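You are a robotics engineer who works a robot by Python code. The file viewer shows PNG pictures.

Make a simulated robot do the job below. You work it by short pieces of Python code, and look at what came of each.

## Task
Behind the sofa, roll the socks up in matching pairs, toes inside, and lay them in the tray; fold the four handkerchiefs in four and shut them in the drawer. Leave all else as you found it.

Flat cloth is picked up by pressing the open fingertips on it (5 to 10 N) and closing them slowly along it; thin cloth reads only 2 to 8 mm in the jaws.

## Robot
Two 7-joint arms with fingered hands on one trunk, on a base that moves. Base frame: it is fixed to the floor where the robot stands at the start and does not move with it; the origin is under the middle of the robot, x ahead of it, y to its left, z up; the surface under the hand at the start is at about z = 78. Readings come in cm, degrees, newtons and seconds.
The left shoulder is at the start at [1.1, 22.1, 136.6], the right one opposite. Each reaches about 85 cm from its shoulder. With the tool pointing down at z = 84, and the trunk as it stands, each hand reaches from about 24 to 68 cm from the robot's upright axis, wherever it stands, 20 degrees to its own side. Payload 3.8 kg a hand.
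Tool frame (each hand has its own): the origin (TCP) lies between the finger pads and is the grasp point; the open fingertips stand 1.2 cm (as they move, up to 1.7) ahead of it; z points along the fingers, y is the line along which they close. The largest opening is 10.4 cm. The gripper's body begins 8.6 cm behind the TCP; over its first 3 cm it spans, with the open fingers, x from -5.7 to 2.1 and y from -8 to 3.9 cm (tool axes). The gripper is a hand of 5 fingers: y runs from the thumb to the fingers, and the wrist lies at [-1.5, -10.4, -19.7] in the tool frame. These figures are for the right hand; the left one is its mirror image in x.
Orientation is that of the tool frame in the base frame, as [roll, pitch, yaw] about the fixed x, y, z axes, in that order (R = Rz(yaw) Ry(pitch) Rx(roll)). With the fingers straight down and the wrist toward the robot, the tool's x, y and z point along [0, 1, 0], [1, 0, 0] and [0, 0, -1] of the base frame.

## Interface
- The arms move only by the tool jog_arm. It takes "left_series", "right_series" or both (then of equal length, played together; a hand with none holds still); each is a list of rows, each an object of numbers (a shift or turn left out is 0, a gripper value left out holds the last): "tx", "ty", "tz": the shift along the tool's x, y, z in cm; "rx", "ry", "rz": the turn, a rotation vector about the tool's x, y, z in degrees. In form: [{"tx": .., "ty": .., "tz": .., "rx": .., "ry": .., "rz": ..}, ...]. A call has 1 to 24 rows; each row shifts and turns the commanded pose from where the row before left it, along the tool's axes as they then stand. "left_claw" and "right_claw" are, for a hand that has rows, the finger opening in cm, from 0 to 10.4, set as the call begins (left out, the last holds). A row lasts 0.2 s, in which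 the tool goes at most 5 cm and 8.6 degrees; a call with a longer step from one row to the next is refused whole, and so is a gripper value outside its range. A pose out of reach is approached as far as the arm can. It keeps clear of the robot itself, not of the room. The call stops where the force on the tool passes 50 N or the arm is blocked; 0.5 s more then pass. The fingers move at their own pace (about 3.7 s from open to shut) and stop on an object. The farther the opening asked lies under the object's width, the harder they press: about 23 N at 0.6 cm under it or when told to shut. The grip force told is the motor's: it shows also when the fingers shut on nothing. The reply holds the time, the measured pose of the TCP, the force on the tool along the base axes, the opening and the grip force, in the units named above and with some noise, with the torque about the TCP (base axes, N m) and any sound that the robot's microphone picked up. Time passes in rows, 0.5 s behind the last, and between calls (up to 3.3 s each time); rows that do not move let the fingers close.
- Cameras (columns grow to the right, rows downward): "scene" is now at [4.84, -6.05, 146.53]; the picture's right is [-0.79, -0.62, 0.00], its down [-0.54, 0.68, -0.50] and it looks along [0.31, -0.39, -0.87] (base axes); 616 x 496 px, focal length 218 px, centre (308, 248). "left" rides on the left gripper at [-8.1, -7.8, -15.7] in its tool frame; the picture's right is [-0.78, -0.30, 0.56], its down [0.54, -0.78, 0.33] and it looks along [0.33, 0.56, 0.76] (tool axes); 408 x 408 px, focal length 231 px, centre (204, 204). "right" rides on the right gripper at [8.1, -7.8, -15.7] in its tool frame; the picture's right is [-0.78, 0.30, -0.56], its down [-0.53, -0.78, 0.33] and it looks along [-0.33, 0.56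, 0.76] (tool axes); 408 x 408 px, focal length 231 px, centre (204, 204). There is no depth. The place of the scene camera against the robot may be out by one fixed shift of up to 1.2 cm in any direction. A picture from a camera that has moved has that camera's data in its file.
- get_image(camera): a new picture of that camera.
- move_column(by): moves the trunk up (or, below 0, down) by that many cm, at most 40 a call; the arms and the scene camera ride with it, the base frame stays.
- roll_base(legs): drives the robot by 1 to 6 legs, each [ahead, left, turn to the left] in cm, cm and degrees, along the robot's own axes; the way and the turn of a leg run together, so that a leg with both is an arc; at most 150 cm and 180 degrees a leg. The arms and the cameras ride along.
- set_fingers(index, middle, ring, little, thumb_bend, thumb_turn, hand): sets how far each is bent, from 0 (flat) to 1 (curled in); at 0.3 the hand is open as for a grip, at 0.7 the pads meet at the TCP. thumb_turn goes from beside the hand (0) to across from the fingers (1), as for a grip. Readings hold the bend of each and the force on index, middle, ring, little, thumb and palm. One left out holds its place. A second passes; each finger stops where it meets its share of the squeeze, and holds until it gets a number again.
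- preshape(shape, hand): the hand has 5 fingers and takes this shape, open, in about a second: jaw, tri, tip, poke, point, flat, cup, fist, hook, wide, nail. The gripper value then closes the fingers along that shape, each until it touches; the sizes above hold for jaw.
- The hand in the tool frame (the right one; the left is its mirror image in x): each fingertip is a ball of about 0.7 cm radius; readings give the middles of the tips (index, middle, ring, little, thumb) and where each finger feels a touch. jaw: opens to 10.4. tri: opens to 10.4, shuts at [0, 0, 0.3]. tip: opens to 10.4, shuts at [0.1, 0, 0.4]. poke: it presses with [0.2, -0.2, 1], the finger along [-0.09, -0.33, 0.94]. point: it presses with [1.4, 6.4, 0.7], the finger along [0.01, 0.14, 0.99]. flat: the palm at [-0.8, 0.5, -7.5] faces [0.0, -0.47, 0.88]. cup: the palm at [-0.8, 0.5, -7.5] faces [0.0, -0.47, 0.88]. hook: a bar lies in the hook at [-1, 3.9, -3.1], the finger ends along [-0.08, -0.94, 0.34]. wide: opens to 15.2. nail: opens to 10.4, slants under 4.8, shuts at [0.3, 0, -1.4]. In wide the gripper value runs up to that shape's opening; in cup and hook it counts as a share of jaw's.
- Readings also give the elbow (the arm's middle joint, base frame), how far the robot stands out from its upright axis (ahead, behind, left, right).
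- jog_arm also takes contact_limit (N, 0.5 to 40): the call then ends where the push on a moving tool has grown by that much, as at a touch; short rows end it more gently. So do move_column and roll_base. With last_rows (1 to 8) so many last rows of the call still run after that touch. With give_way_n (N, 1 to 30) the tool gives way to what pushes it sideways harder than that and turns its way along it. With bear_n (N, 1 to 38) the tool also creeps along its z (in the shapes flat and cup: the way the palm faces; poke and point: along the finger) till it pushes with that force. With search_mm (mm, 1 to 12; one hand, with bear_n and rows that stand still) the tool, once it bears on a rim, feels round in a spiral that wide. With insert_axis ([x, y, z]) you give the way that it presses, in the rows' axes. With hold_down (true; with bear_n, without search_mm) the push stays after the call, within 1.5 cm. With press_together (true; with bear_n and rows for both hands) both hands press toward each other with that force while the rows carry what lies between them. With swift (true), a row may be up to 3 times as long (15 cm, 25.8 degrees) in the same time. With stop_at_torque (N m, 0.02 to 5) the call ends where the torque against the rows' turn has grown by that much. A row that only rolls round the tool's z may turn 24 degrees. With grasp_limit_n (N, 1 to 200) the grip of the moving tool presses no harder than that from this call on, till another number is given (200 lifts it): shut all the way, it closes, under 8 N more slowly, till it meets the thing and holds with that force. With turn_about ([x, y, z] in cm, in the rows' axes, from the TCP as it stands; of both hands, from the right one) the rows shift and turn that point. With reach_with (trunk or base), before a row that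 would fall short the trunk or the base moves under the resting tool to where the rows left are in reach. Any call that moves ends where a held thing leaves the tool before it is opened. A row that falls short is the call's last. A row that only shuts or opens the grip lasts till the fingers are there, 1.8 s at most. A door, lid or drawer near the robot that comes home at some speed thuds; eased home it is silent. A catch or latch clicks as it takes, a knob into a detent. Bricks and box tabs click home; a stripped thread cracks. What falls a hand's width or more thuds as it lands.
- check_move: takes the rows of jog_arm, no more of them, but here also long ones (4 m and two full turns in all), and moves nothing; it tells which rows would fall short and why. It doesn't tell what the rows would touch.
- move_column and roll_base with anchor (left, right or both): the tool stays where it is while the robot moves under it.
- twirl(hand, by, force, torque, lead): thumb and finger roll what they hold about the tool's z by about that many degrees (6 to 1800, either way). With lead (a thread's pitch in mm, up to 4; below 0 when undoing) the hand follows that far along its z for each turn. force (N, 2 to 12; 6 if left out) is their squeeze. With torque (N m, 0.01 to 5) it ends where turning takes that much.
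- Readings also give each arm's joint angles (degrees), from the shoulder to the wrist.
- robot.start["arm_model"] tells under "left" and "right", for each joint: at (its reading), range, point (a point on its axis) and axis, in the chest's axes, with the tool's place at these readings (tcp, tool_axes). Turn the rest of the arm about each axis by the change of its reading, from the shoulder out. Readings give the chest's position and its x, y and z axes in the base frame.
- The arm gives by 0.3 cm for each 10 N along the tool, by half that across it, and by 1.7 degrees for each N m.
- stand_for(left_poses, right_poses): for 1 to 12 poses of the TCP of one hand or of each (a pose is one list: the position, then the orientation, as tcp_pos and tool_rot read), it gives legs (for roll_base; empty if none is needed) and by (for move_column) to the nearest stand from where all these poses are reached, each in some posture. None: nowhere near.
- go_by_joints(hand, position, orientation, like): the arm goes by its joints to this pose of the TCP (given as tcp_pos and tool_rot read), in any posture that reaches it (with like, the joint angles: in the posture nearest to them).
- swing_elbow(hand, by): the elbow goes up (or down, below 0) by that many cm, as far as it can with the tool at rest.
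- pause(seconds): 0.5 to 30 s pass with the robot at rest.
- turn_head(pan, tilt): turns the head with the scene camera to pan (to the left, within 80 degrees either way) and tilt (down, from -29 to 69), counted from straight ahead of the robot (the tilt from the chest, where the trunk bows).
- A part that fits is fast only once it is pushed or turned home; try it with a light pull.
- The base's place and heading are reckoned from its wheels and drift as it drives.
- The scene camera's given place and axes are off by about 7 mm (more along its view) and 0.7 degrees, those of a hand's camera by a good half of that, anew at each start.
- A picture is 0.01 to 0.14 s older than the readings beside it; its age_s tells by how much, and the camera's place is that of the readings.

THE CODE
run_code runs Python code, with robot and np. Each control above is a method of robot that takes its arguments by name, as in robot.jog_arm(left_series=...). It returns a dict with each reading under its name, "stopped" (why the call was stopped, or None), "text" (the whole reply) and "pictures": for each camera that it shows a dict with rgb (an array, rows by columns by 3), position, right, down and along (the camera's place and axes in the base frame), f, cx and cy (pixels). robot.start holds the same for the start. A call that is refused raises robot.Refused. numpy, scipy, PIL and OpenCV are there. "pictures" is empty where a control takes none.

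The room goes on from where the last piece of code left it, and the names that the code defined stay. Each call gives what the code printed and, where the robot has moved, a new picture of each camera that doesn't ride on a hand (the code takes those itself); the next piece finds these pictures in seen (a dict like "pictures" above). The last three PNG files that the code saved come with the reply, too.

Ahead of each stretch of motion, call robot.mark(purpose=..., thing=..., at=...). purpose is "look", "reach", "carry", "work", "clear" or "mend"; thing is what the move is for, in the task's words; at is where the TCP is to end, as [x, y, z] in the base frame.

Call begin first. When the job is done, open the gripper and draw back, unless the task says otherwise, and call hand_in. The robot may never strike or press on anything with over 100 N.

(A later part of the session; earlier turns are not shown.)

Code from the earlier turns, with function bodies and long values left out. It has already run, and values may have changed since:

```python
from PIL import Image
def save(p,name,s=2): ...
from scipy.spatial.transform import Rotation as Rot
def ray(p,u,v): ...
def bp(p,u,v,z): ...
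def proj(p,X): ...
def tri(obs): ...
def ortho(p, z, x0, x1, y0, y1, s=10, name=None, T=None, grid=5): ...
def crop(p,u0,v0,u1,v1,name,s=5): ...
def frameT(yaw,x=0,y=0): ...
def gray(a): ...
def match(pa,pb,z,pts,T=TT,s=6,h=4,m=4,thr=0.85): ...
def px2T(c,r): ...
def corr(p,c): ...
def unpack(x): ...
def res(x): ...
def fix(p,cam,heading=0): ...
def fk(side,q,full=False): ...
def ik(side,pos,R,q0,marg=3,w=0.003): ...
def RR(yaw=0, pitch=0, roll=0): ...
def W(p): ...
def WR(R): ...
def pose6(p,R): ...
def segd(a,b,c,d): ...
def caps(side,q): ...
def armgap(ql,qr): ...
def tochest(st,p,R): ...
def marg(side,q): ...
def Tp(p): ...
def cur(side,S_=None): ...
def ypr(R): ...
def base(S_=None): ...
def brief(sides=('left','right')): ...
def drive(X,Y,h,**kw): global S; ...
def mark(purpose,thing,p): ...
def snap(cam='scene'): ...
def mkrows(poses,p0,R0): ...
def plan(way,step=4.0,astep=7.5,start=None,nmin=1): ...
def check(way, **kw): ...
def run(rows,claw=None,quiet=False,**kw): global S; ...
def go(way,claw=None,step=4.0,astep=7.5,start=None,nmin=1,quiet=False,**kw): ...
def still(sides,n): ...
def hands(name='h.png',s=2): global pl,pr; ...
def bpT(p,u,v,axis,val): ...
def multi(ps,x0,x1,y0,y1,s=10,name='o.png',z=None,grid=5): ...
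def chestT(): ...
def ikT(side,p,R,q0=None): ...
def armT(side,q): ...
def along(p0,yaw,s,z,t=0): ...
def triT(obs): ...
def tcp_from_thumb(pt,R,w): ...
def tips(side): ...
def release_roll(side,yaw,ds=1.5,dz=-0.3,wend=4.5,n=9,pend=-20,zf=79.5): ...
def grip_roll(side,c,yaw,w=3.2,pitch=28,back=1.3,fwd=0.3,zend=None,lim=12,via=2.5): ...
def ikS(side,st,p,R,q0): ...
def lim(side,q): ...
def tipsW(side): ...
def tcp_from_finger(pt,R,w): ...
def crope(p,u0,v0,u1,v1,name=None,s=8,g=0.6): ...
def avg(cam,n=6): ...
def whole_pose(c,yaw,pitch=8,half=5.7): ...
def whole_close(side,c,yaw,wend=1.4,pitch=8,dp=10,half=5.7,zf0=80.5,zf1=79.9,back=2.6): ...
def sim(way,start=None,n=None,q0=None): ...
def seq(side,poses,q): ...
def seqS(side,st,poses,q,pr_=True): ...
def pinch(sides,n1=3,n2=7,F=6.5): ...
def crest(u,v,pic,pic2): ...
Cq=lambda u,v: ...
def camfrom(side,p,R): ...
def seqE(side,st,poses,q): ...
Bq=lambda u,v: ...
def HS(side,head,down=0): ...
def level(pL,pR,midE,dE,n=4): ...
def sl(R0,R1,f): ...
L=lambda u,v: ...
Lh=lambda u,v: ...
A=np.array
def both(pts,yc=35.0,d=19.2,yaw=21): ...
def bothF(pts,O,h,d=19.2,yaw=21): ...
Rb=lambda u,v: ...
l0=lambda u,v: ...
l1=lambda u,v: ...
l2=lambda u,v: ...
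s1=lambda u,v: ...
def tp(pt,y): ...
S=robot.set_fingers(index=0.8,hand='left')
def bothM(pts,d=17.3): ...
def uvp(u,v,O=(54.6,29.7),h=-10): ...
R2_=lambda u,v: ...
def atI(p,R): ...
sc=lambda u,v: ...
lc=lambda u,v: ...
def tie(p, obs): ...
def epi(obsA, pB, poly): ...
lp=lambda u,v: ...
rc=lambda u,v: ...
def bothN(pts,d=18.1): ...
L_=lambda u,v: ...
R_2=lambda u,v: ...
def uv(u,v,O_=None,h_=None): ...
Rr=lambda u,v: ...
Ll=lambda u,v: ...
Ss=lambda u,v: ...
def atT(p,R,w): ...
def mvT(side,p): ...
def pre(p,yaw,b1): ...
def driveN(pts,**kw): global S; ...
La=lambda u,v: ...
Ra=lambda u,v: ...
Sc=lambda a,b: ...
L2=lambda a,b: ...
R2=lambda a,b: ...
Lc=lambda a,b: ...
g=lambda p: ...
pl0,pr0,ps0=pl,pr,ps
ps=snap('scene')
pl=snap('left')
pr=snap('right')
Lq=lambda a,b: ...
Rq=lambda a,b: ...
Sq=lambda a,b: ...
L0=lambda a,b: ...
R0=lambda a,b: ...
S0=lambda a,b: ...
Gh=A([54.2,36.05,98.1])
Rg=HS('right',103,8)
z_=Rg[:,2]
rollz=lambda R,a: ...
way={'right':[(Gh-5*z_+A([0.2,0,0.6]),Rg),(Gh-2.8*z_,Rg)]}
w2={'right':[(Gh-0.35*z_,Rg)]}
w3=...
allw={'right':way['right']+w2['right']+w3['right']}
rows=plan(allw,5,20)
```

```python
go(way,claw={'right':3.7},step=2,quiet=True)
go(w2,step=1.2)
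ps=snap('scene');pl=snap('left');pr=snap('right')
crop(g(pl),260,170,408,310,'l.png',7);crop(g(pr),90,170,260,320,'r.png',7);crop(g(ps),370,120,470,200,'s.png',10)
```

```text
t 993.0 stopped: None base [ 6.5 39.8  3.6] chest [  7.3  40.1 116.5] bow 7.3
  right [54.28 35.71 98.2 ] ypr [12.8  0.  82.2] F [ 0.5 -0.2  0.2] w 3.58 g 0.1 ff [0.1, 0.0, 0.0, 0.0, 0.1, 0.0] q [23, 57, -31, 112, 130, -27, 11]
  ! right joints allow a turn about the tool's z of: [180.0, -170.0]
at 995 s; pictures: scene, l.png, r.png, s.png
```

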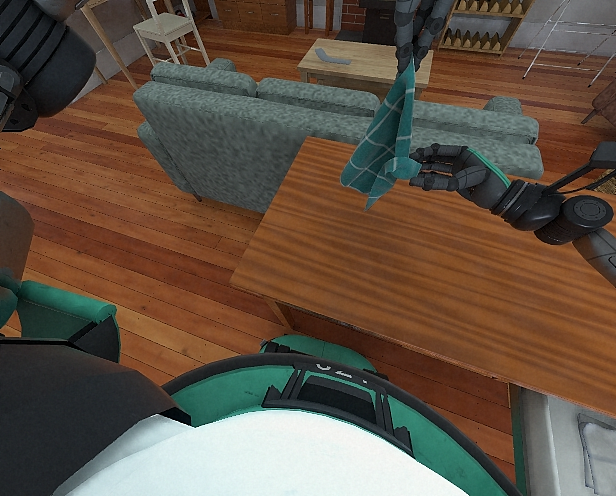

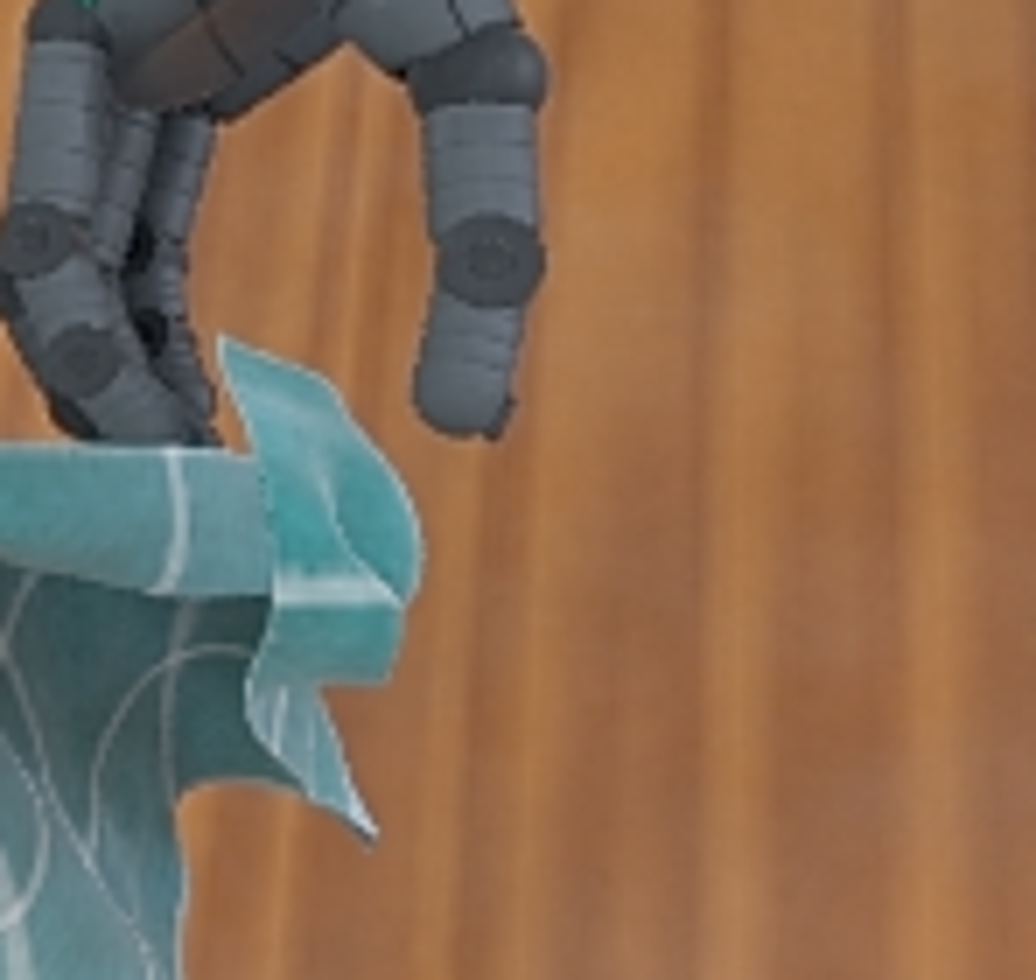

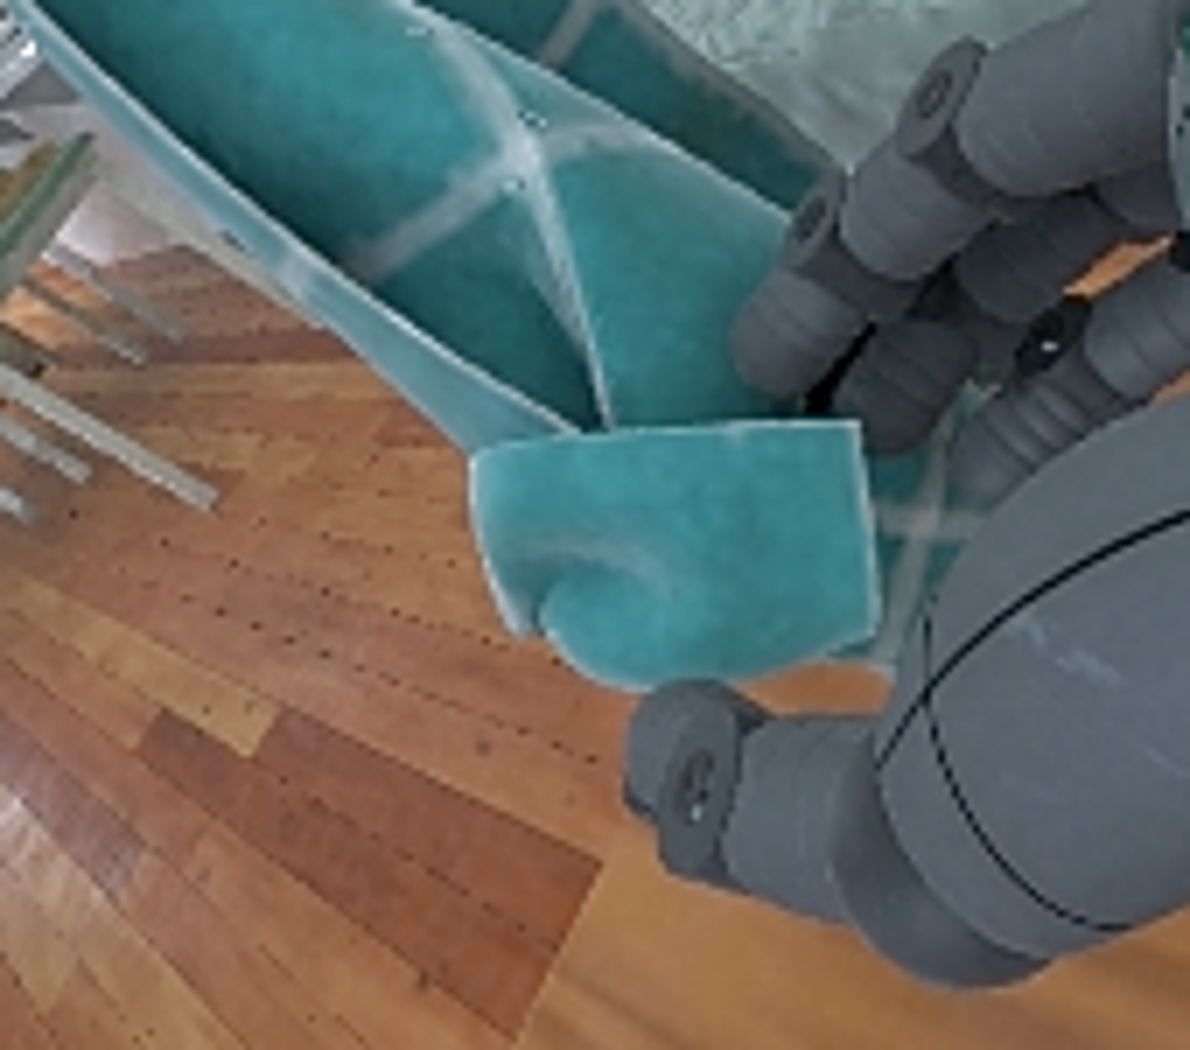

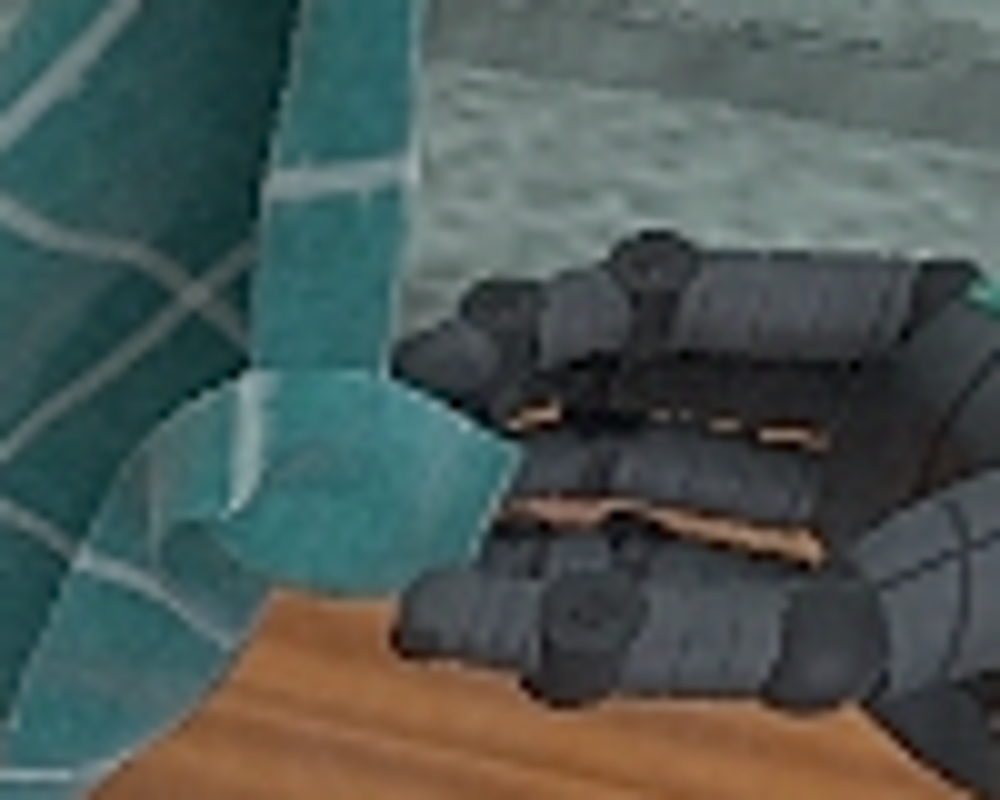

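```python
P,R=cur('right')
go({'right':[(P+A([-0.1,0,-0.4]),R)]},claw={'right':0},nmin=6,grasp_limit_n=12,quiet=True)
print(S['right_fingertips'])
w3={'right':[(Gh+A([-1.0,0,-0.8]),rollz(HS('right',98,10),-45)),(Gh+A([-1.2,0.2,-2.4]),rollz(HS('right',92,14),-90))]}
go(w3,step=1.5,astep=7.5)
print(S['right_fingertips'])
ps=snap('scene');pl=snap('left');pr=snap('right')
crop(g(pl),240,150,408,330,'l.png',6);crop(g(pr),40,130,280,380,'r.png',5);crop(g(ps),350,100,470,220,'s.png',9)
```

```text
[[0.9, 0.11, 0.36], [-1.19, 0.34, 0.49], [-2.8, -0.05, 0.09], [-4.32, 0.19, -1.18], [-0.2, -0.54, 0.4]]
t 1001.3 stopped: None base [ 6.5 39.8  3.6] chest [  7.3  40.2 116.5] bow 7.3
  right [53.02 36.28 95.73] ypr [92. 76. -0.] F [ 0.7 -0.2  0.4] w 0.0 g 12.0 ff [0.0, 0.1, 0.0, 0.0, 0.0, 0.1] q [21, 20, -10, 85, 134, -79, -88]
  ! right joints allow a turn about the tool's z of: [80.0, -100.0]
[[0.77, 0.09, 0.39], [-1.19, 0.34, 0.49], [-2.8, -0.05, 0.09], [-4.32, 0.19, -1.18], [-0.33, -0.45, 0.46]]
at 1002 s; pictures: scene, l.png, r.png, s.png
```

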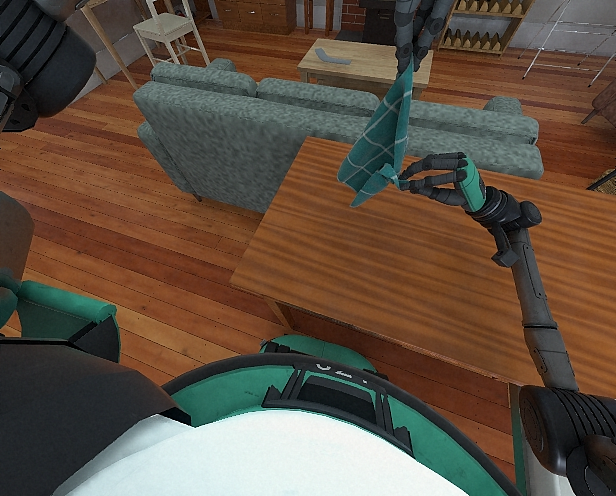

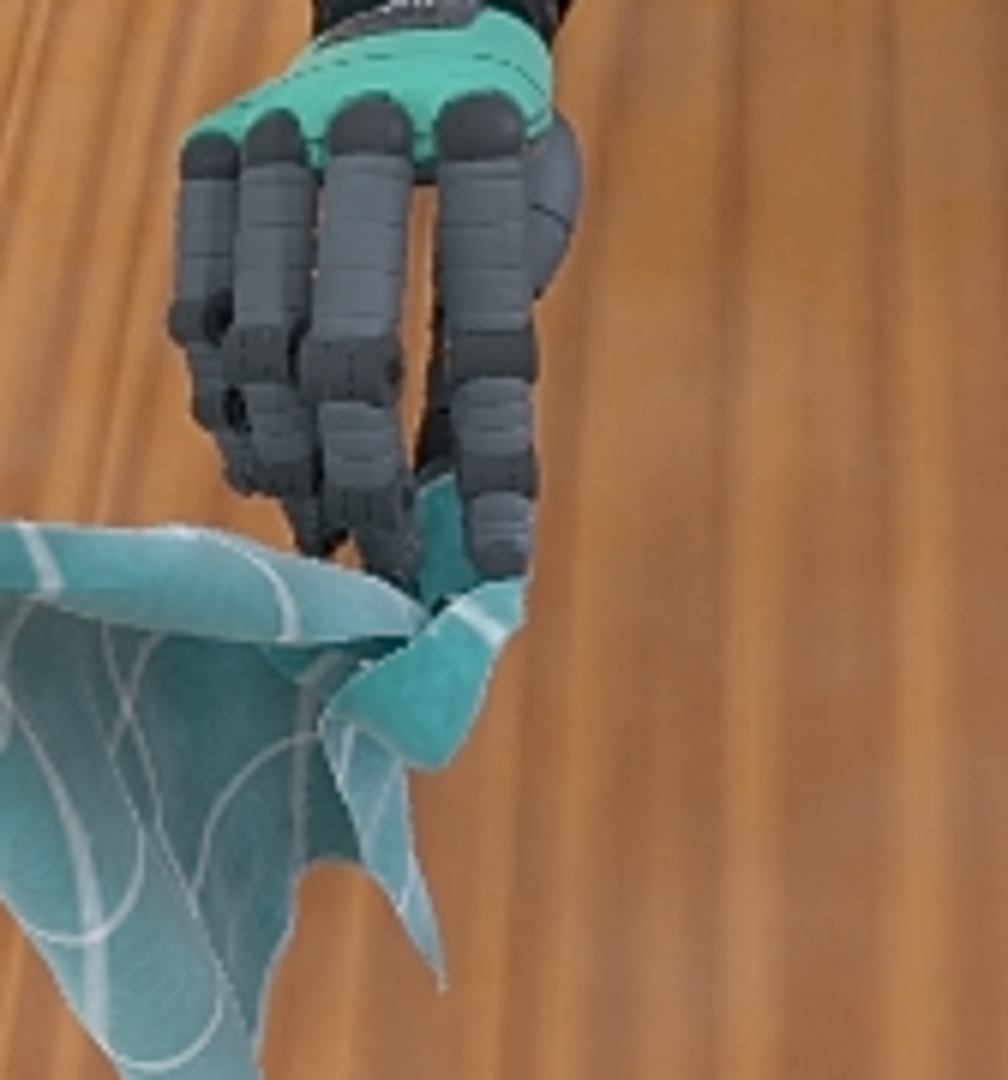

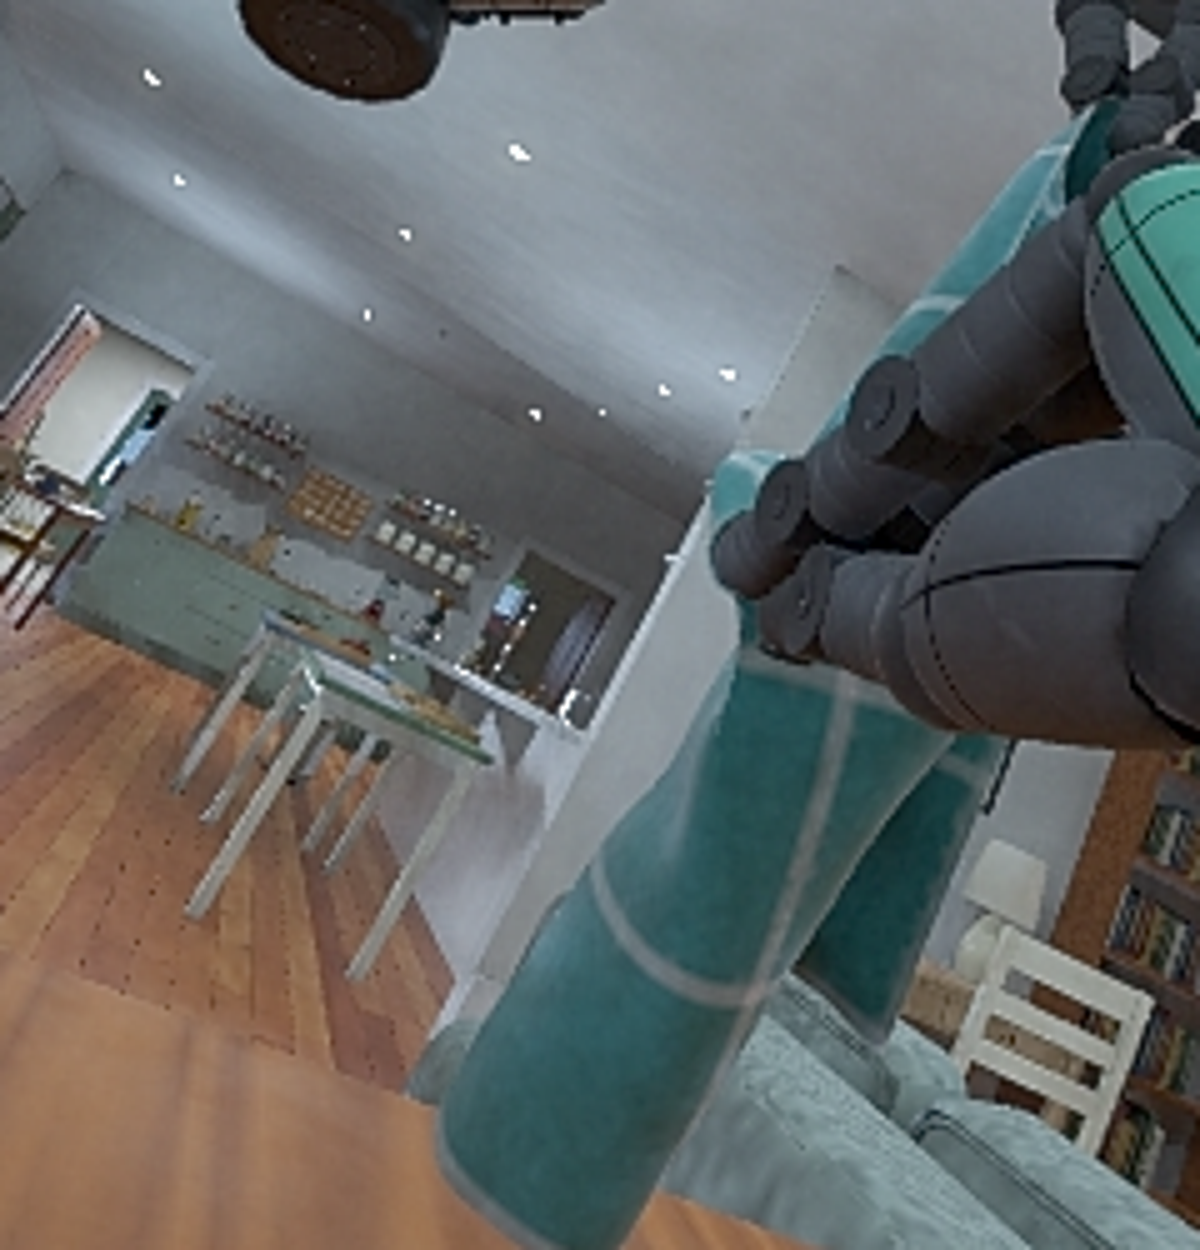

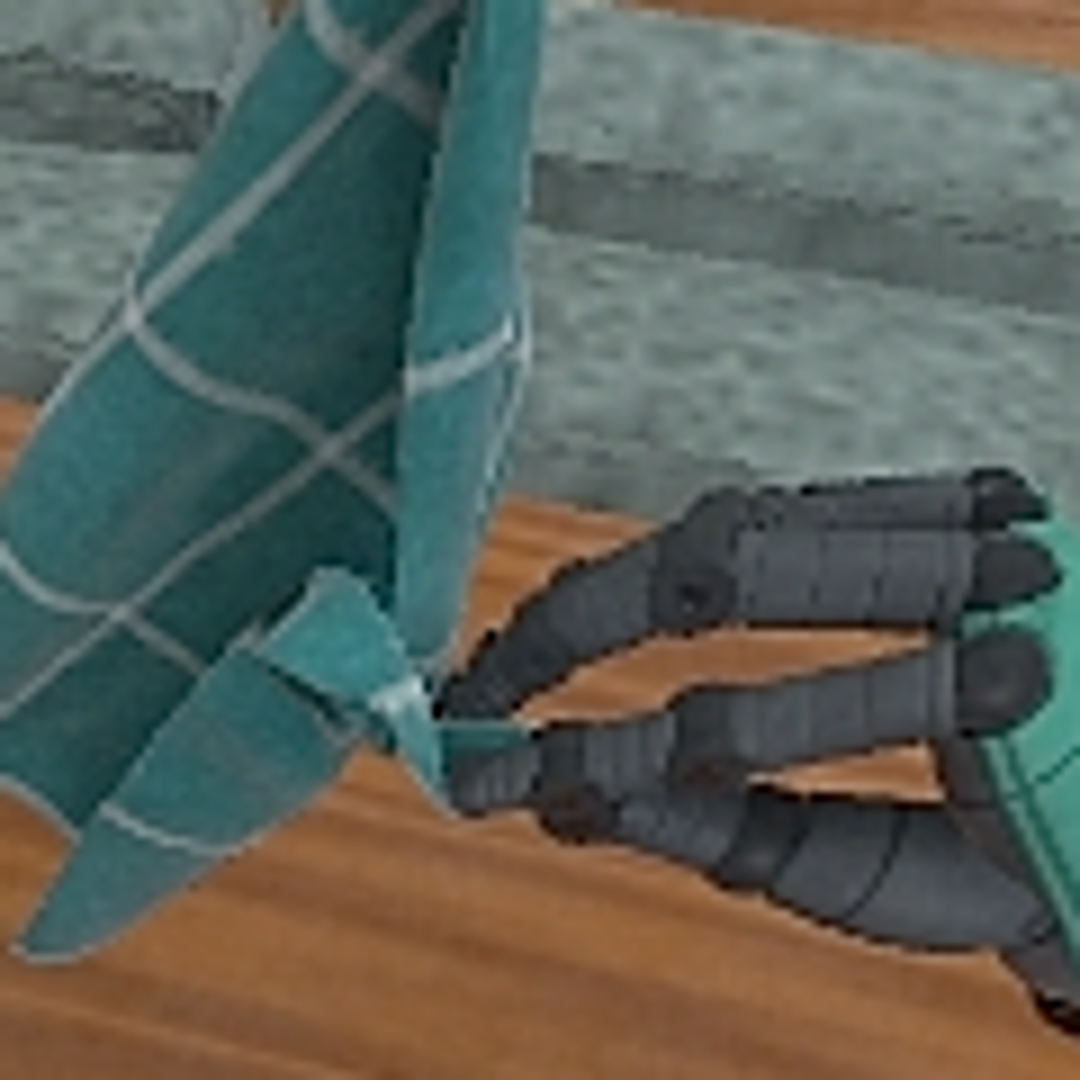

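```python
pL=cur('left')[0]
w3={'right':[(A([53.6,36.3,94.2]),rollz(HS('right',88,26),-115)),(A([54.6,36.3,92.9]),rollz(HS('right',84,38),-138))]}
print([np.linalg.norm(p-pL).round(1) for p,_ in w3['right']]);Q=sim(w3,n=2)
go(w3,step=1.0,astep=7.5)
print(S['right_fingertips'],S['left_fingertips'][4],S['left_force'])
ps=snap('scene');pl=snap('left');pr=snap('right')
crop(g(pl),240,150,408,330,'l.png',6);crop(g(pr),100,130,340,380,'r.png',5);crop(g(ps),340,110,460,230,'s.png',9)
```

```text
[np.float64(19.5), np.float64(20.4)]
 0 r [53. 36. 95.] e0.0 32j5 [ 24  21 -11  84 132 -82 -92] gap 12.6
 2 r [53. 36. 94.] e0.0 28j6 [  28   23  -13   82  127  -87 -100] gap 12.7
 4 r [54. 36. 94.] e0.0 23j6 [  34   25  -16   81  121  -92 -107] gap 12.7
 6 r [55. 36. 93.] e0.0 20j6 [  39   26  -20   81  114  -95 -113] gap 12.7
 6 r [55. 36. 93.] e0.0 20j6 [  39   26  -20   81  114  -95 -113] gap 12.7
t 1004.2 stopped: None base [ 6.5 39.8  3.6] chest [  7.3  40.1 116.5] bow 7.2
  right [54.55 36.27 92.9 ] ypr [144.9  31.9 -43.6] F [ 1.  -0.7  3.2] w 0.0 g 11.7 ff [0.0, 0.0, 0.1, 0.0, 0.0, 0.1] q [39, 26, -20, 81, 114, -95, -113]
  ! right joints allow a turn about the tool's z of: [90.0, -80.0]
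[[0.78, 0.02, 0.34], [-1.06, 0.57, 0.7], [-2.8, -0.05, 0.09], [-4.32, 0.19, -1.18], [-0.41, -0.3, 0.23]] [0.12, -0.69, 0.46] [-0.8, -0.4, -2.0]
at 1007 s; pictures: scene, l.png, r.png, s.png
```

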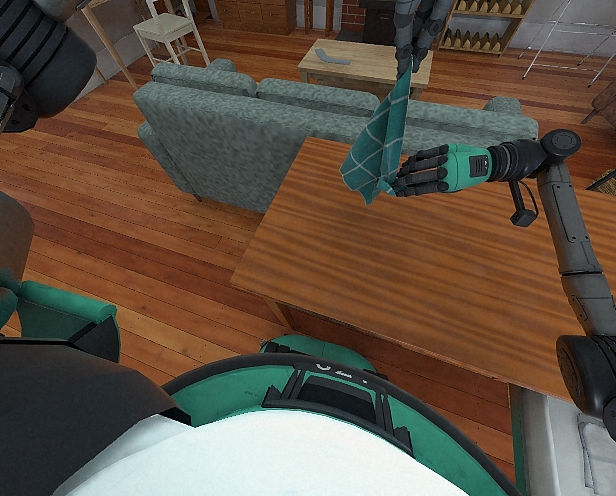

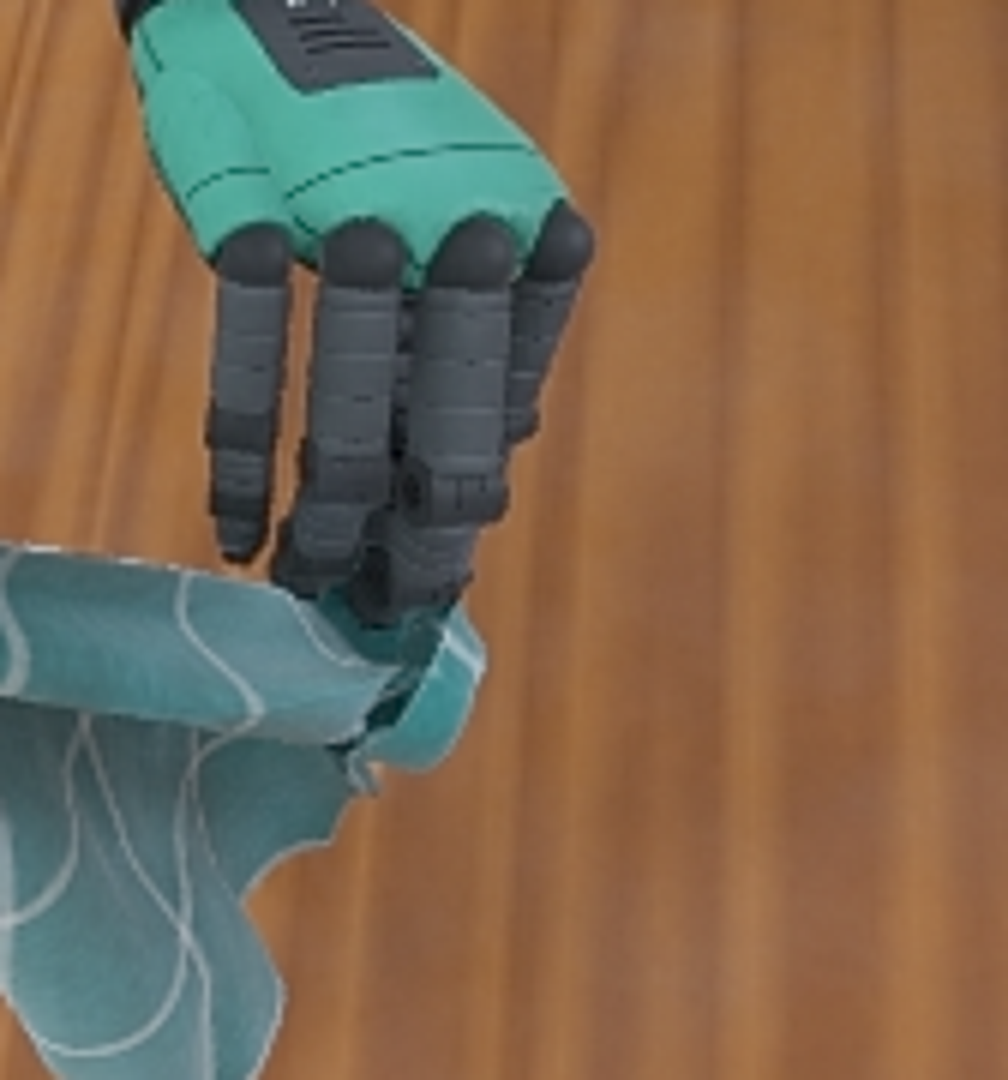

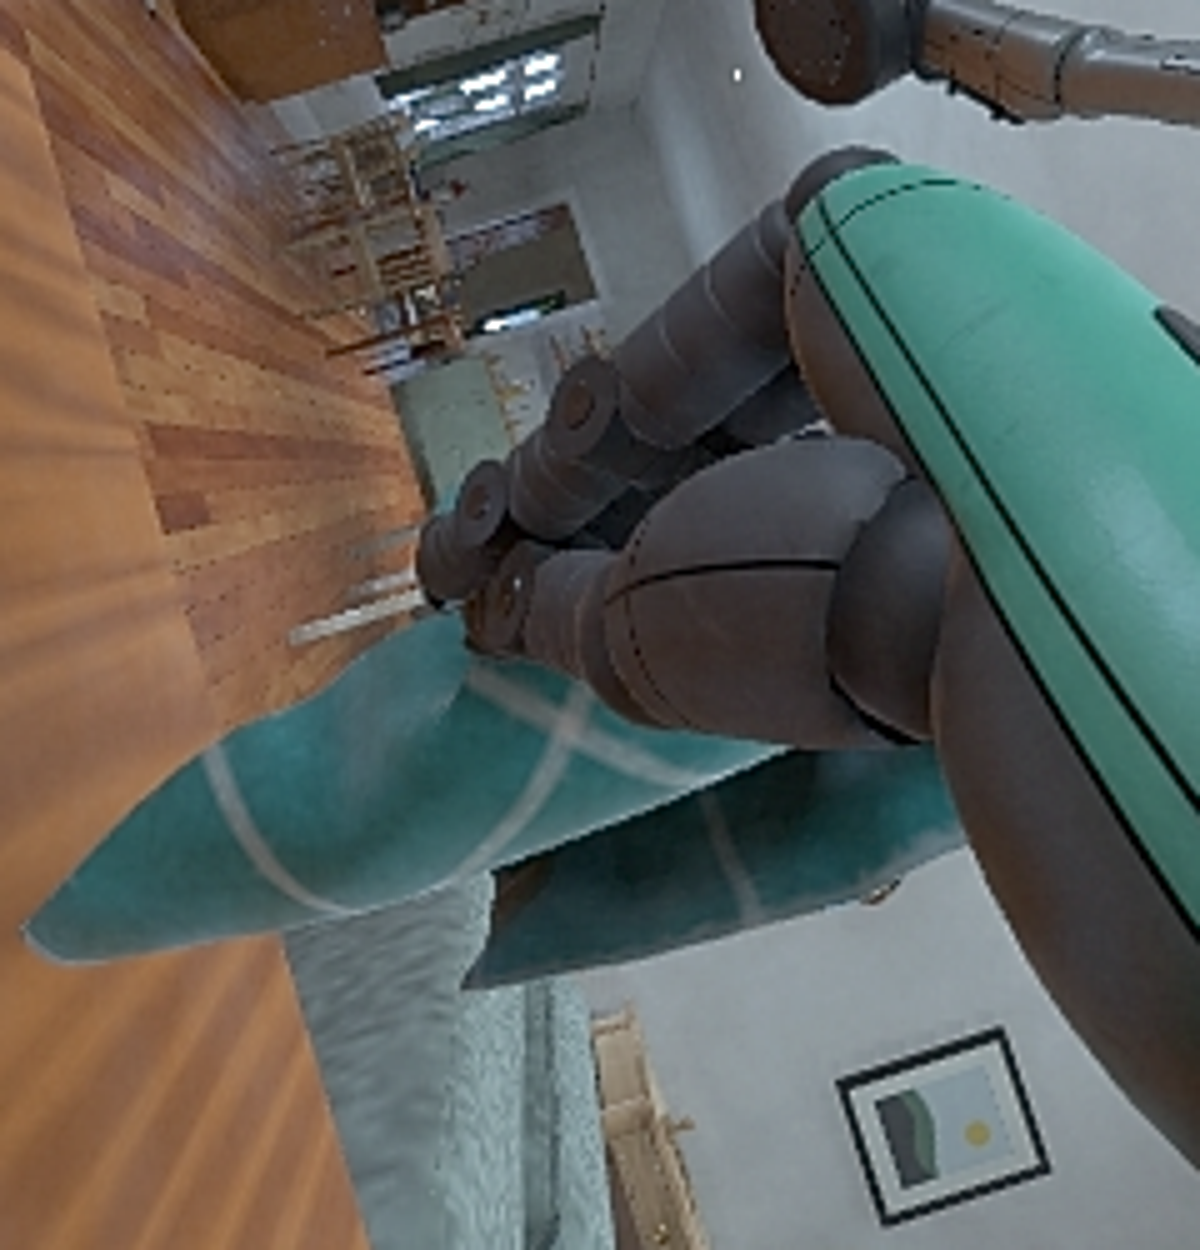

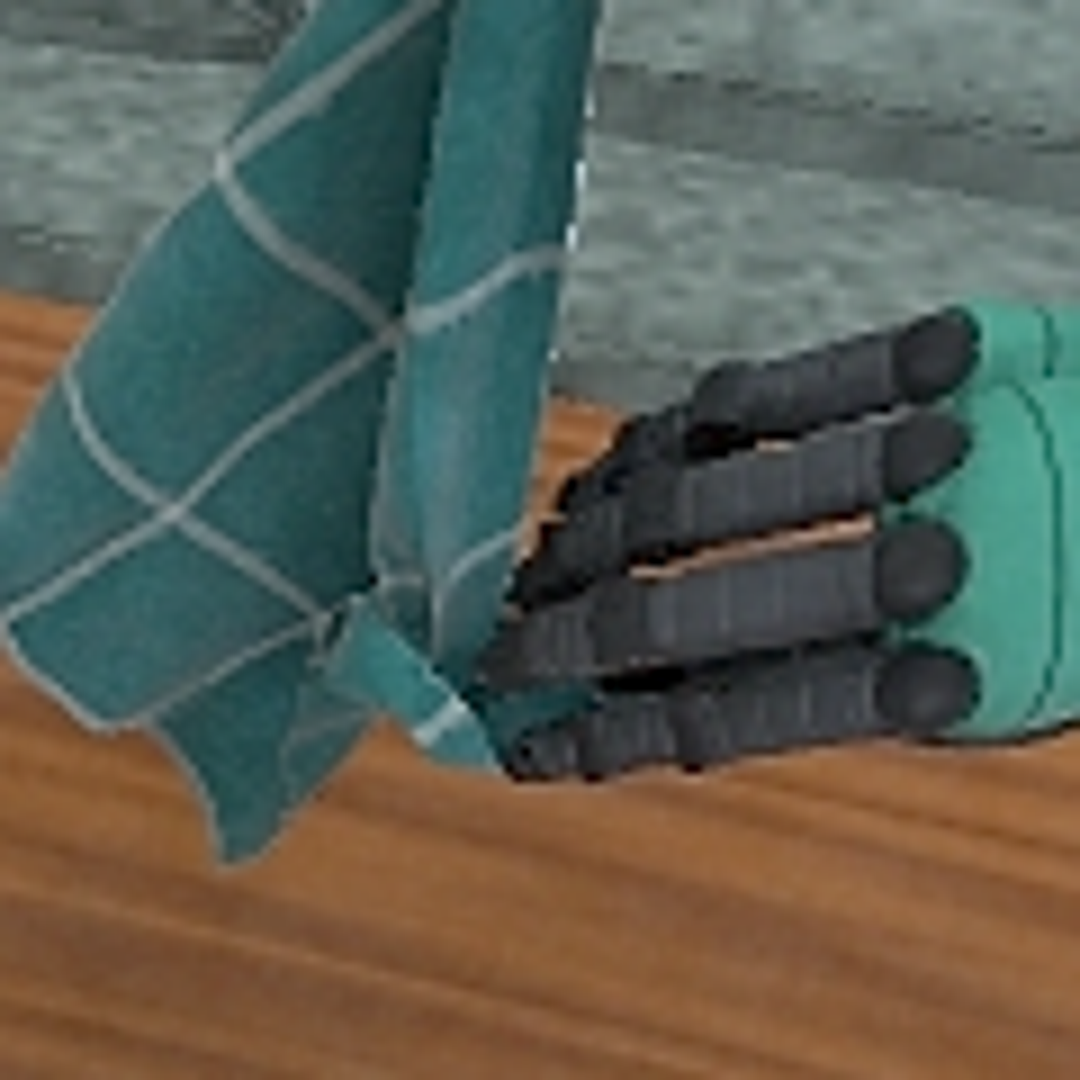

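```python
import linecache, inspect
brief()
ps=snap('scene');hands('h.png')
Image.fromarray(ps['rgb'].astype('uint8')).resize((1232,992),Image.LANCZOS).save('s.png')
pp=[proj(ps,W(cur(s)[0])) for s in ('left','right')];print(pp)
c=np.mean(pp,0).astype(int);crop(g(ps),c[0]-100,max(0,c[1]-100),c[0]+100,c[1]+100,'c.png',5)
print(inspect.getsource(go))
ks=sorted([k for k in linecache.cache if k.startswith('code')],key=lambda k:int(k[4:]) if k[4:].isdigit() else 0)
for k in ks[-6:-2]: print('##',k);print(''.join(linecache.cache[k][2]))
```

```text
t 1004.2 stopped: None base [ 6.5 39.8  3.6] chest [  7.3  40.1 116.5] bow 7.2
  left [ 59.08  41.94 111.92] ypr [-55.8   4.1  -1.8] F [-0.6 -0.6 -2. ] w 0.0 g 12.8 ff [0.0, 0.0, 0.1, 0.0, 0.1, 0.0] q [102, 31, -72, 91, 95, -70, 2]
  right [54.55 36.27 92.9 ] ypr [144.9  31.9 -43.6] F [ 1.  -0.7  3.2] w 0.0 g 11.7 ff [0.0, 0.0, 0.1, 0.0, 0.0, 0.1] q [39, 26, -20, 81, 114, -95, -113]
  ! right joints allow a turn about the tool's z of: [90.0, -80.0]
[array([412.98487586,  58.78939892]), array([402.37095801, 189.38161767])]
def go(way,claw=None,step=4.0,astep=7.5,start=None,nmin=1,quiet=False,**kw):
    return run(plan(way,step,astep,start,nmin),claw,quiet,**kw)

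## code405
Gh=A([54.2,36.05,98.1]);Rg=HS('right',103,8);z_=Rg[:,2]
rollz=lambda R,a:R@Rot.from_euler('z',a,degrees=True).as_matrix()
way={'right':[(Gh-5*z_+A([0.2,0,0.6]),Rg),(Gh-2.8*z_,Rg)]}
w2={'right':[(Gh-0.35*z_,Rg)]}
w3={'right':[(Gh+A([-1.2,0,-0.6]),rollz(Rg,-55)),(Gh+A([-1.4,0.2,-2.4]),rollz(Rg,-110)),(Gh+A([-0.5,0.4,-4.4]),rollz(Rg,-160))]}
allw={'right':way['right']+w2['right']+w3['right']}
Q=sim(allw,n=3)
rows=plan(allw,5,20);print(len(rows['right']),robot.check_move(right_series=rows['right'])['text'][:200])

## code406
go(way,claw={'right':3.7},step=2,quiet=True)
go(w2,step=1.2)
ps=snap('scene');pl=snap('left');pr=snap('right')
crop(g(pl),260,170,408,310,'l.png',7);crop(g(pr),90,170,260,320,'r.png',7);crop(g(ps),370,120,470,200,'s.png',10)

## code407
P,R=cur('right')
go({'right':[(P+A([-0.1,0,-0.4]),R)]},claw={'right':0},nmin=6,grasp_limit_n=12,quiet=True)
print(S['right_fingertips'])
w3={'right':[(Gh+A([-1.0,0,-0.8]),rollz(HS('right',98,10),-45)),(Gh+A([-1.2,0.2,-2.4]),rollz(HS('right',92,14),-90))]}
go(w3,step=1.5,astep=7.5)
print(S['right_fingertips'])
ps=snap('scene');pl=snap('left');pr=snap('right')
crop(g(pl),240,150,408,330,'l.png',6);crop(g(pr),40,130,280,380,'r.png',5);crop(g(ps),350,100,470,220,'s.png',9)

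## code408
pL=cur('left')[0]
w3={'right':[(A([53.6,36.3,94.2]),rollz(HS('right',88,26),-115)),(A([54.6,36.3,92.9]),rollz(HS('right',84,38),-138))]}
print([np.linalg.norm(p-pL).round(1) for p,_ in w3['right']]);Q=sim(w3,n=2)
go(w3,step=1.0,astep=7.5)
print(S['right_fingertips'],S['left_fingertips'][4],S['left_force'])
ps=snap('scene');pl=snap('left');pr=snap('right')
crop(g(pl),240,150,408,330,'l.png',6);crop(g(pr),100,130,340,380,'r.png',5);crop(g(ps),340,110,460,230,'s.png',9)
at 1008 s; pictures: h.png, s.png, c.png
```

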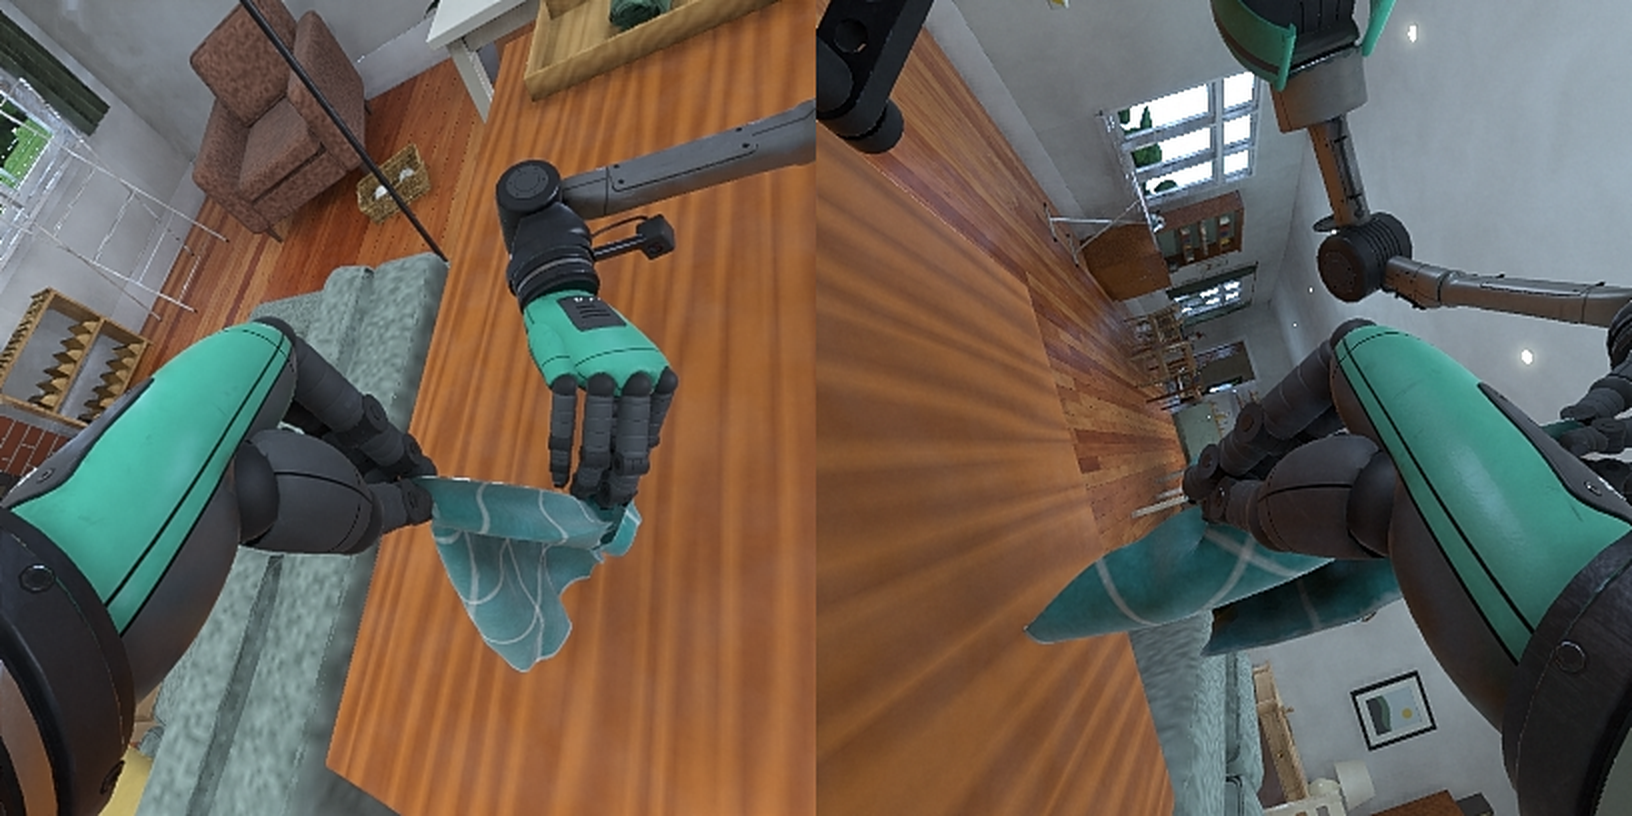

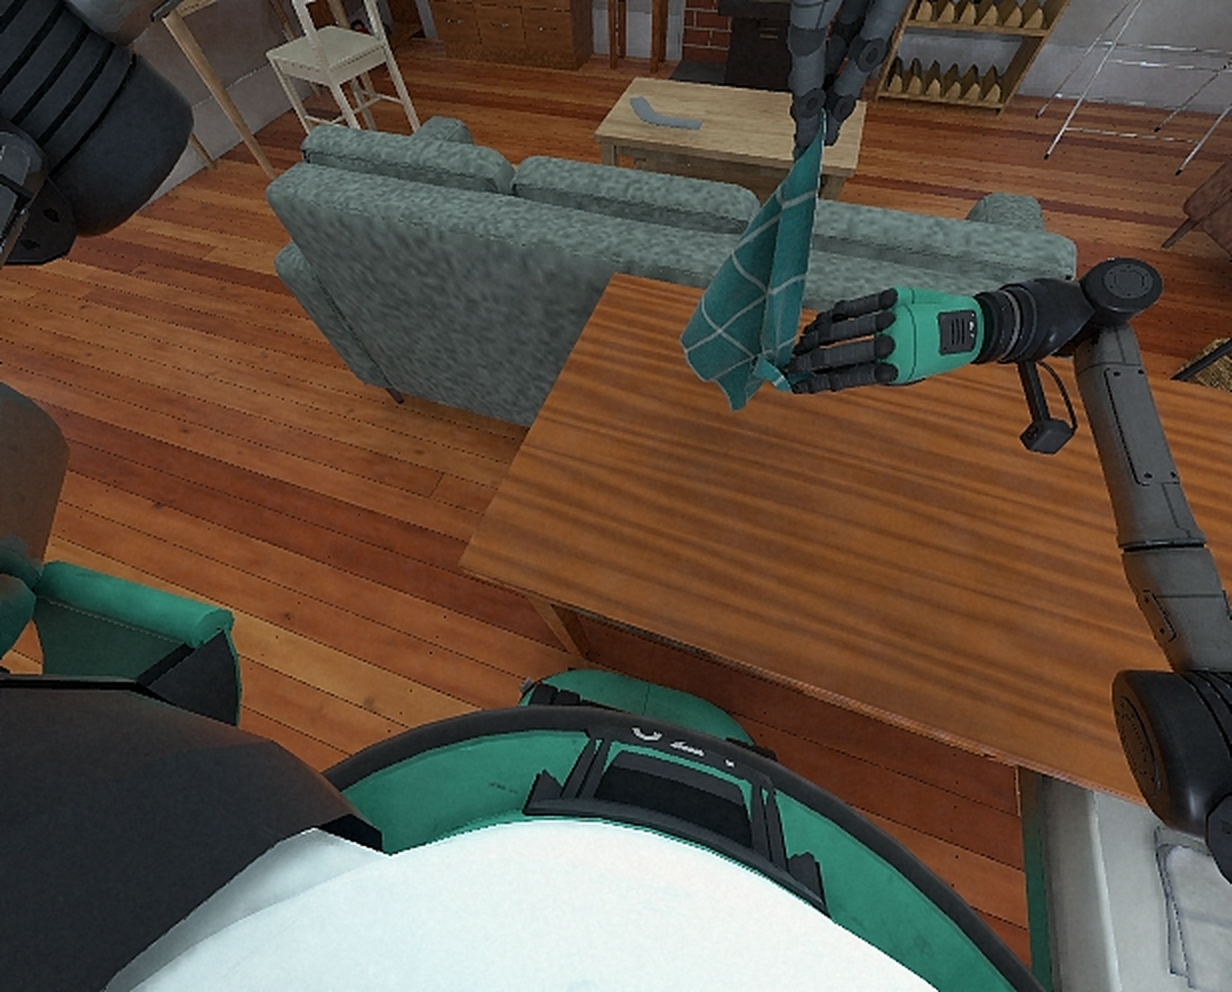

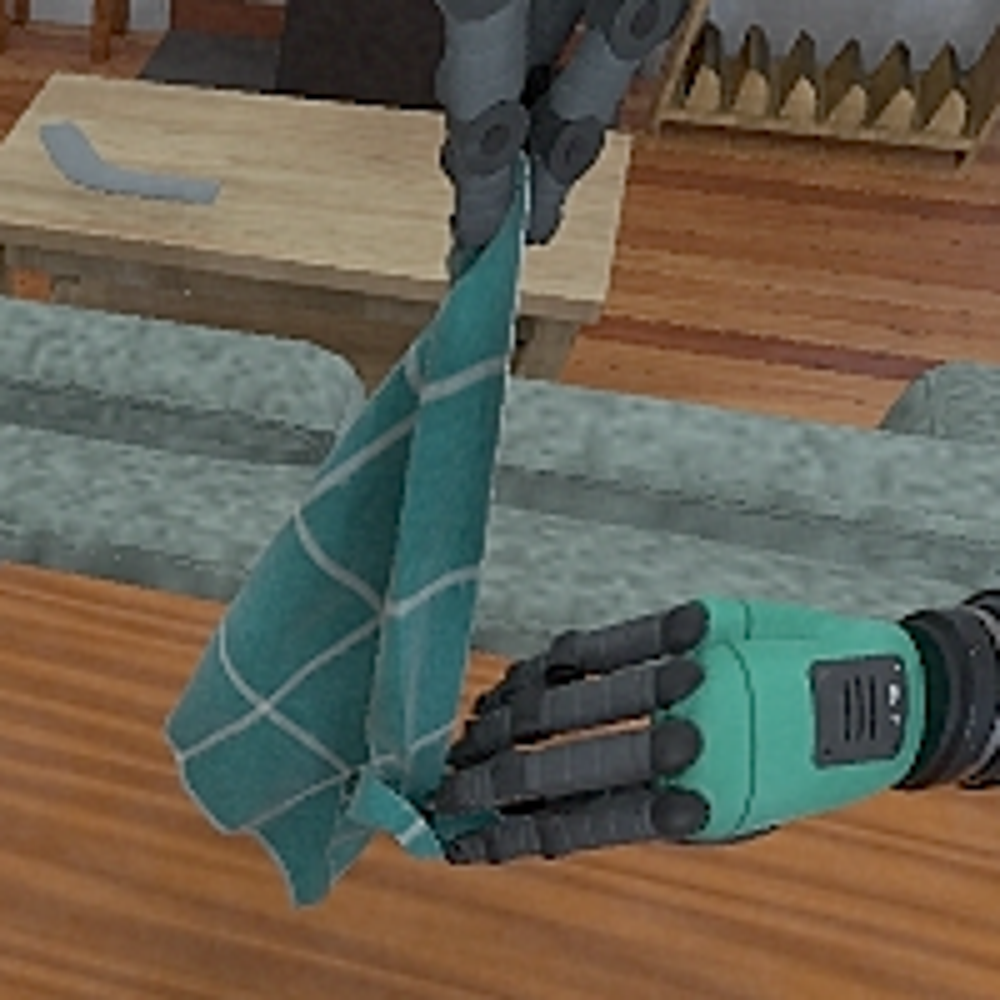

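```python
P,R=cur('right');pL=cur('left')[0]
u=(pL-P)/np.linalg.norm(pL-P)
w1={'right':[(P+0.9*u+A([0.6,0.3,-0.3]),R)]}
P1=w1['right'][0][0]
w2={'right':[(P1-0.6*R[:,2],R),(P1-4.5*R[:,2]+A([0,-0.5,-1.5]),R),(A([55.0,30.5,94.0]),rollz(HS('right',90,24),-75)),(A([56.0,30.5,93.0]),HS('right',95,10))]}
Q=sim({'right':w1['right']+w2['right']},n=3)
print(np.linalg.norm(P1-pL))
```

```text
0 r [55. 34. 94.] e0.0 18j6 [  40   28  -19   80  116  -97 -112] gap 12.2
 3 r [55. 31. 95.] e0.0 22j6 [  34   30  -14   80  123  -93 -101] gap 14.1
 6 r [55. 31. 94.] e0.0 32j6 [ 26  30 -10  83 129 -83 -87] gap 15.5
 9 r [55. 30. 94.] e0.0 32j5 [ 17  30  -7  89 132 -70 -73] gap 16.7
12 r [55. 30. 94.] e0.0 32j5 [ 12  34  -8  95 132 -58 -53] gap 17.5
15 r [55. 30. 93.] e0.0 32j5 [  8  41 -11 101 132 -44 -32] gap 18.3
18 r [56. 30. 93.] e0.0 32j5 [  9  51 -18 106 132 -31  -8] gap 18.9
19 r [56. 30. 93.] e0.0 32j5 [ 11  56 -22 108 132 -27   1] gap 19.1
19.535329856499228
at 1008 s; pictures: none, as the robot has not moved
```

```python
mark('mend','teal handkerchief',[56,30.5,93])
go(w1,step=1,quiet=True)
go({'right':[w2['right'][0]]},claw={'right':2.8},nmin=4,quiet=True)
go({'right':w2['right'][1:]},step=2.5,astep=8.2)
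ps=snap('scene');pl=snap('left');pr=snap('right')
crop(g(pl),200,170,408,380,'l.png',5);crop(g(pr),40,60,300,380,'r.png',4);crop(g(ps),320,40,470,240,'s.png',6)
```

```text
t 1014.8 stopped: None base [ 6.5 39.8  3.6] chest [  7.3  40.1 116.5] bow 7.3
  right [55.97 30.48 93.06] ypr [ 4.8  0.  80. ] F [ 0.2 -0.5 -0.1] w 3.01 g 0.1 ff [0.0, 0.1, 0.1, 0.0, 0.1, 0.0] q [10, 55, -21, 108, 130, -27, 3]
  ! right joints allow a turn about the tool's z of: [190.0, -160.0]
at 1015 s; pictures: scene, l.png, r.png, s.png
```

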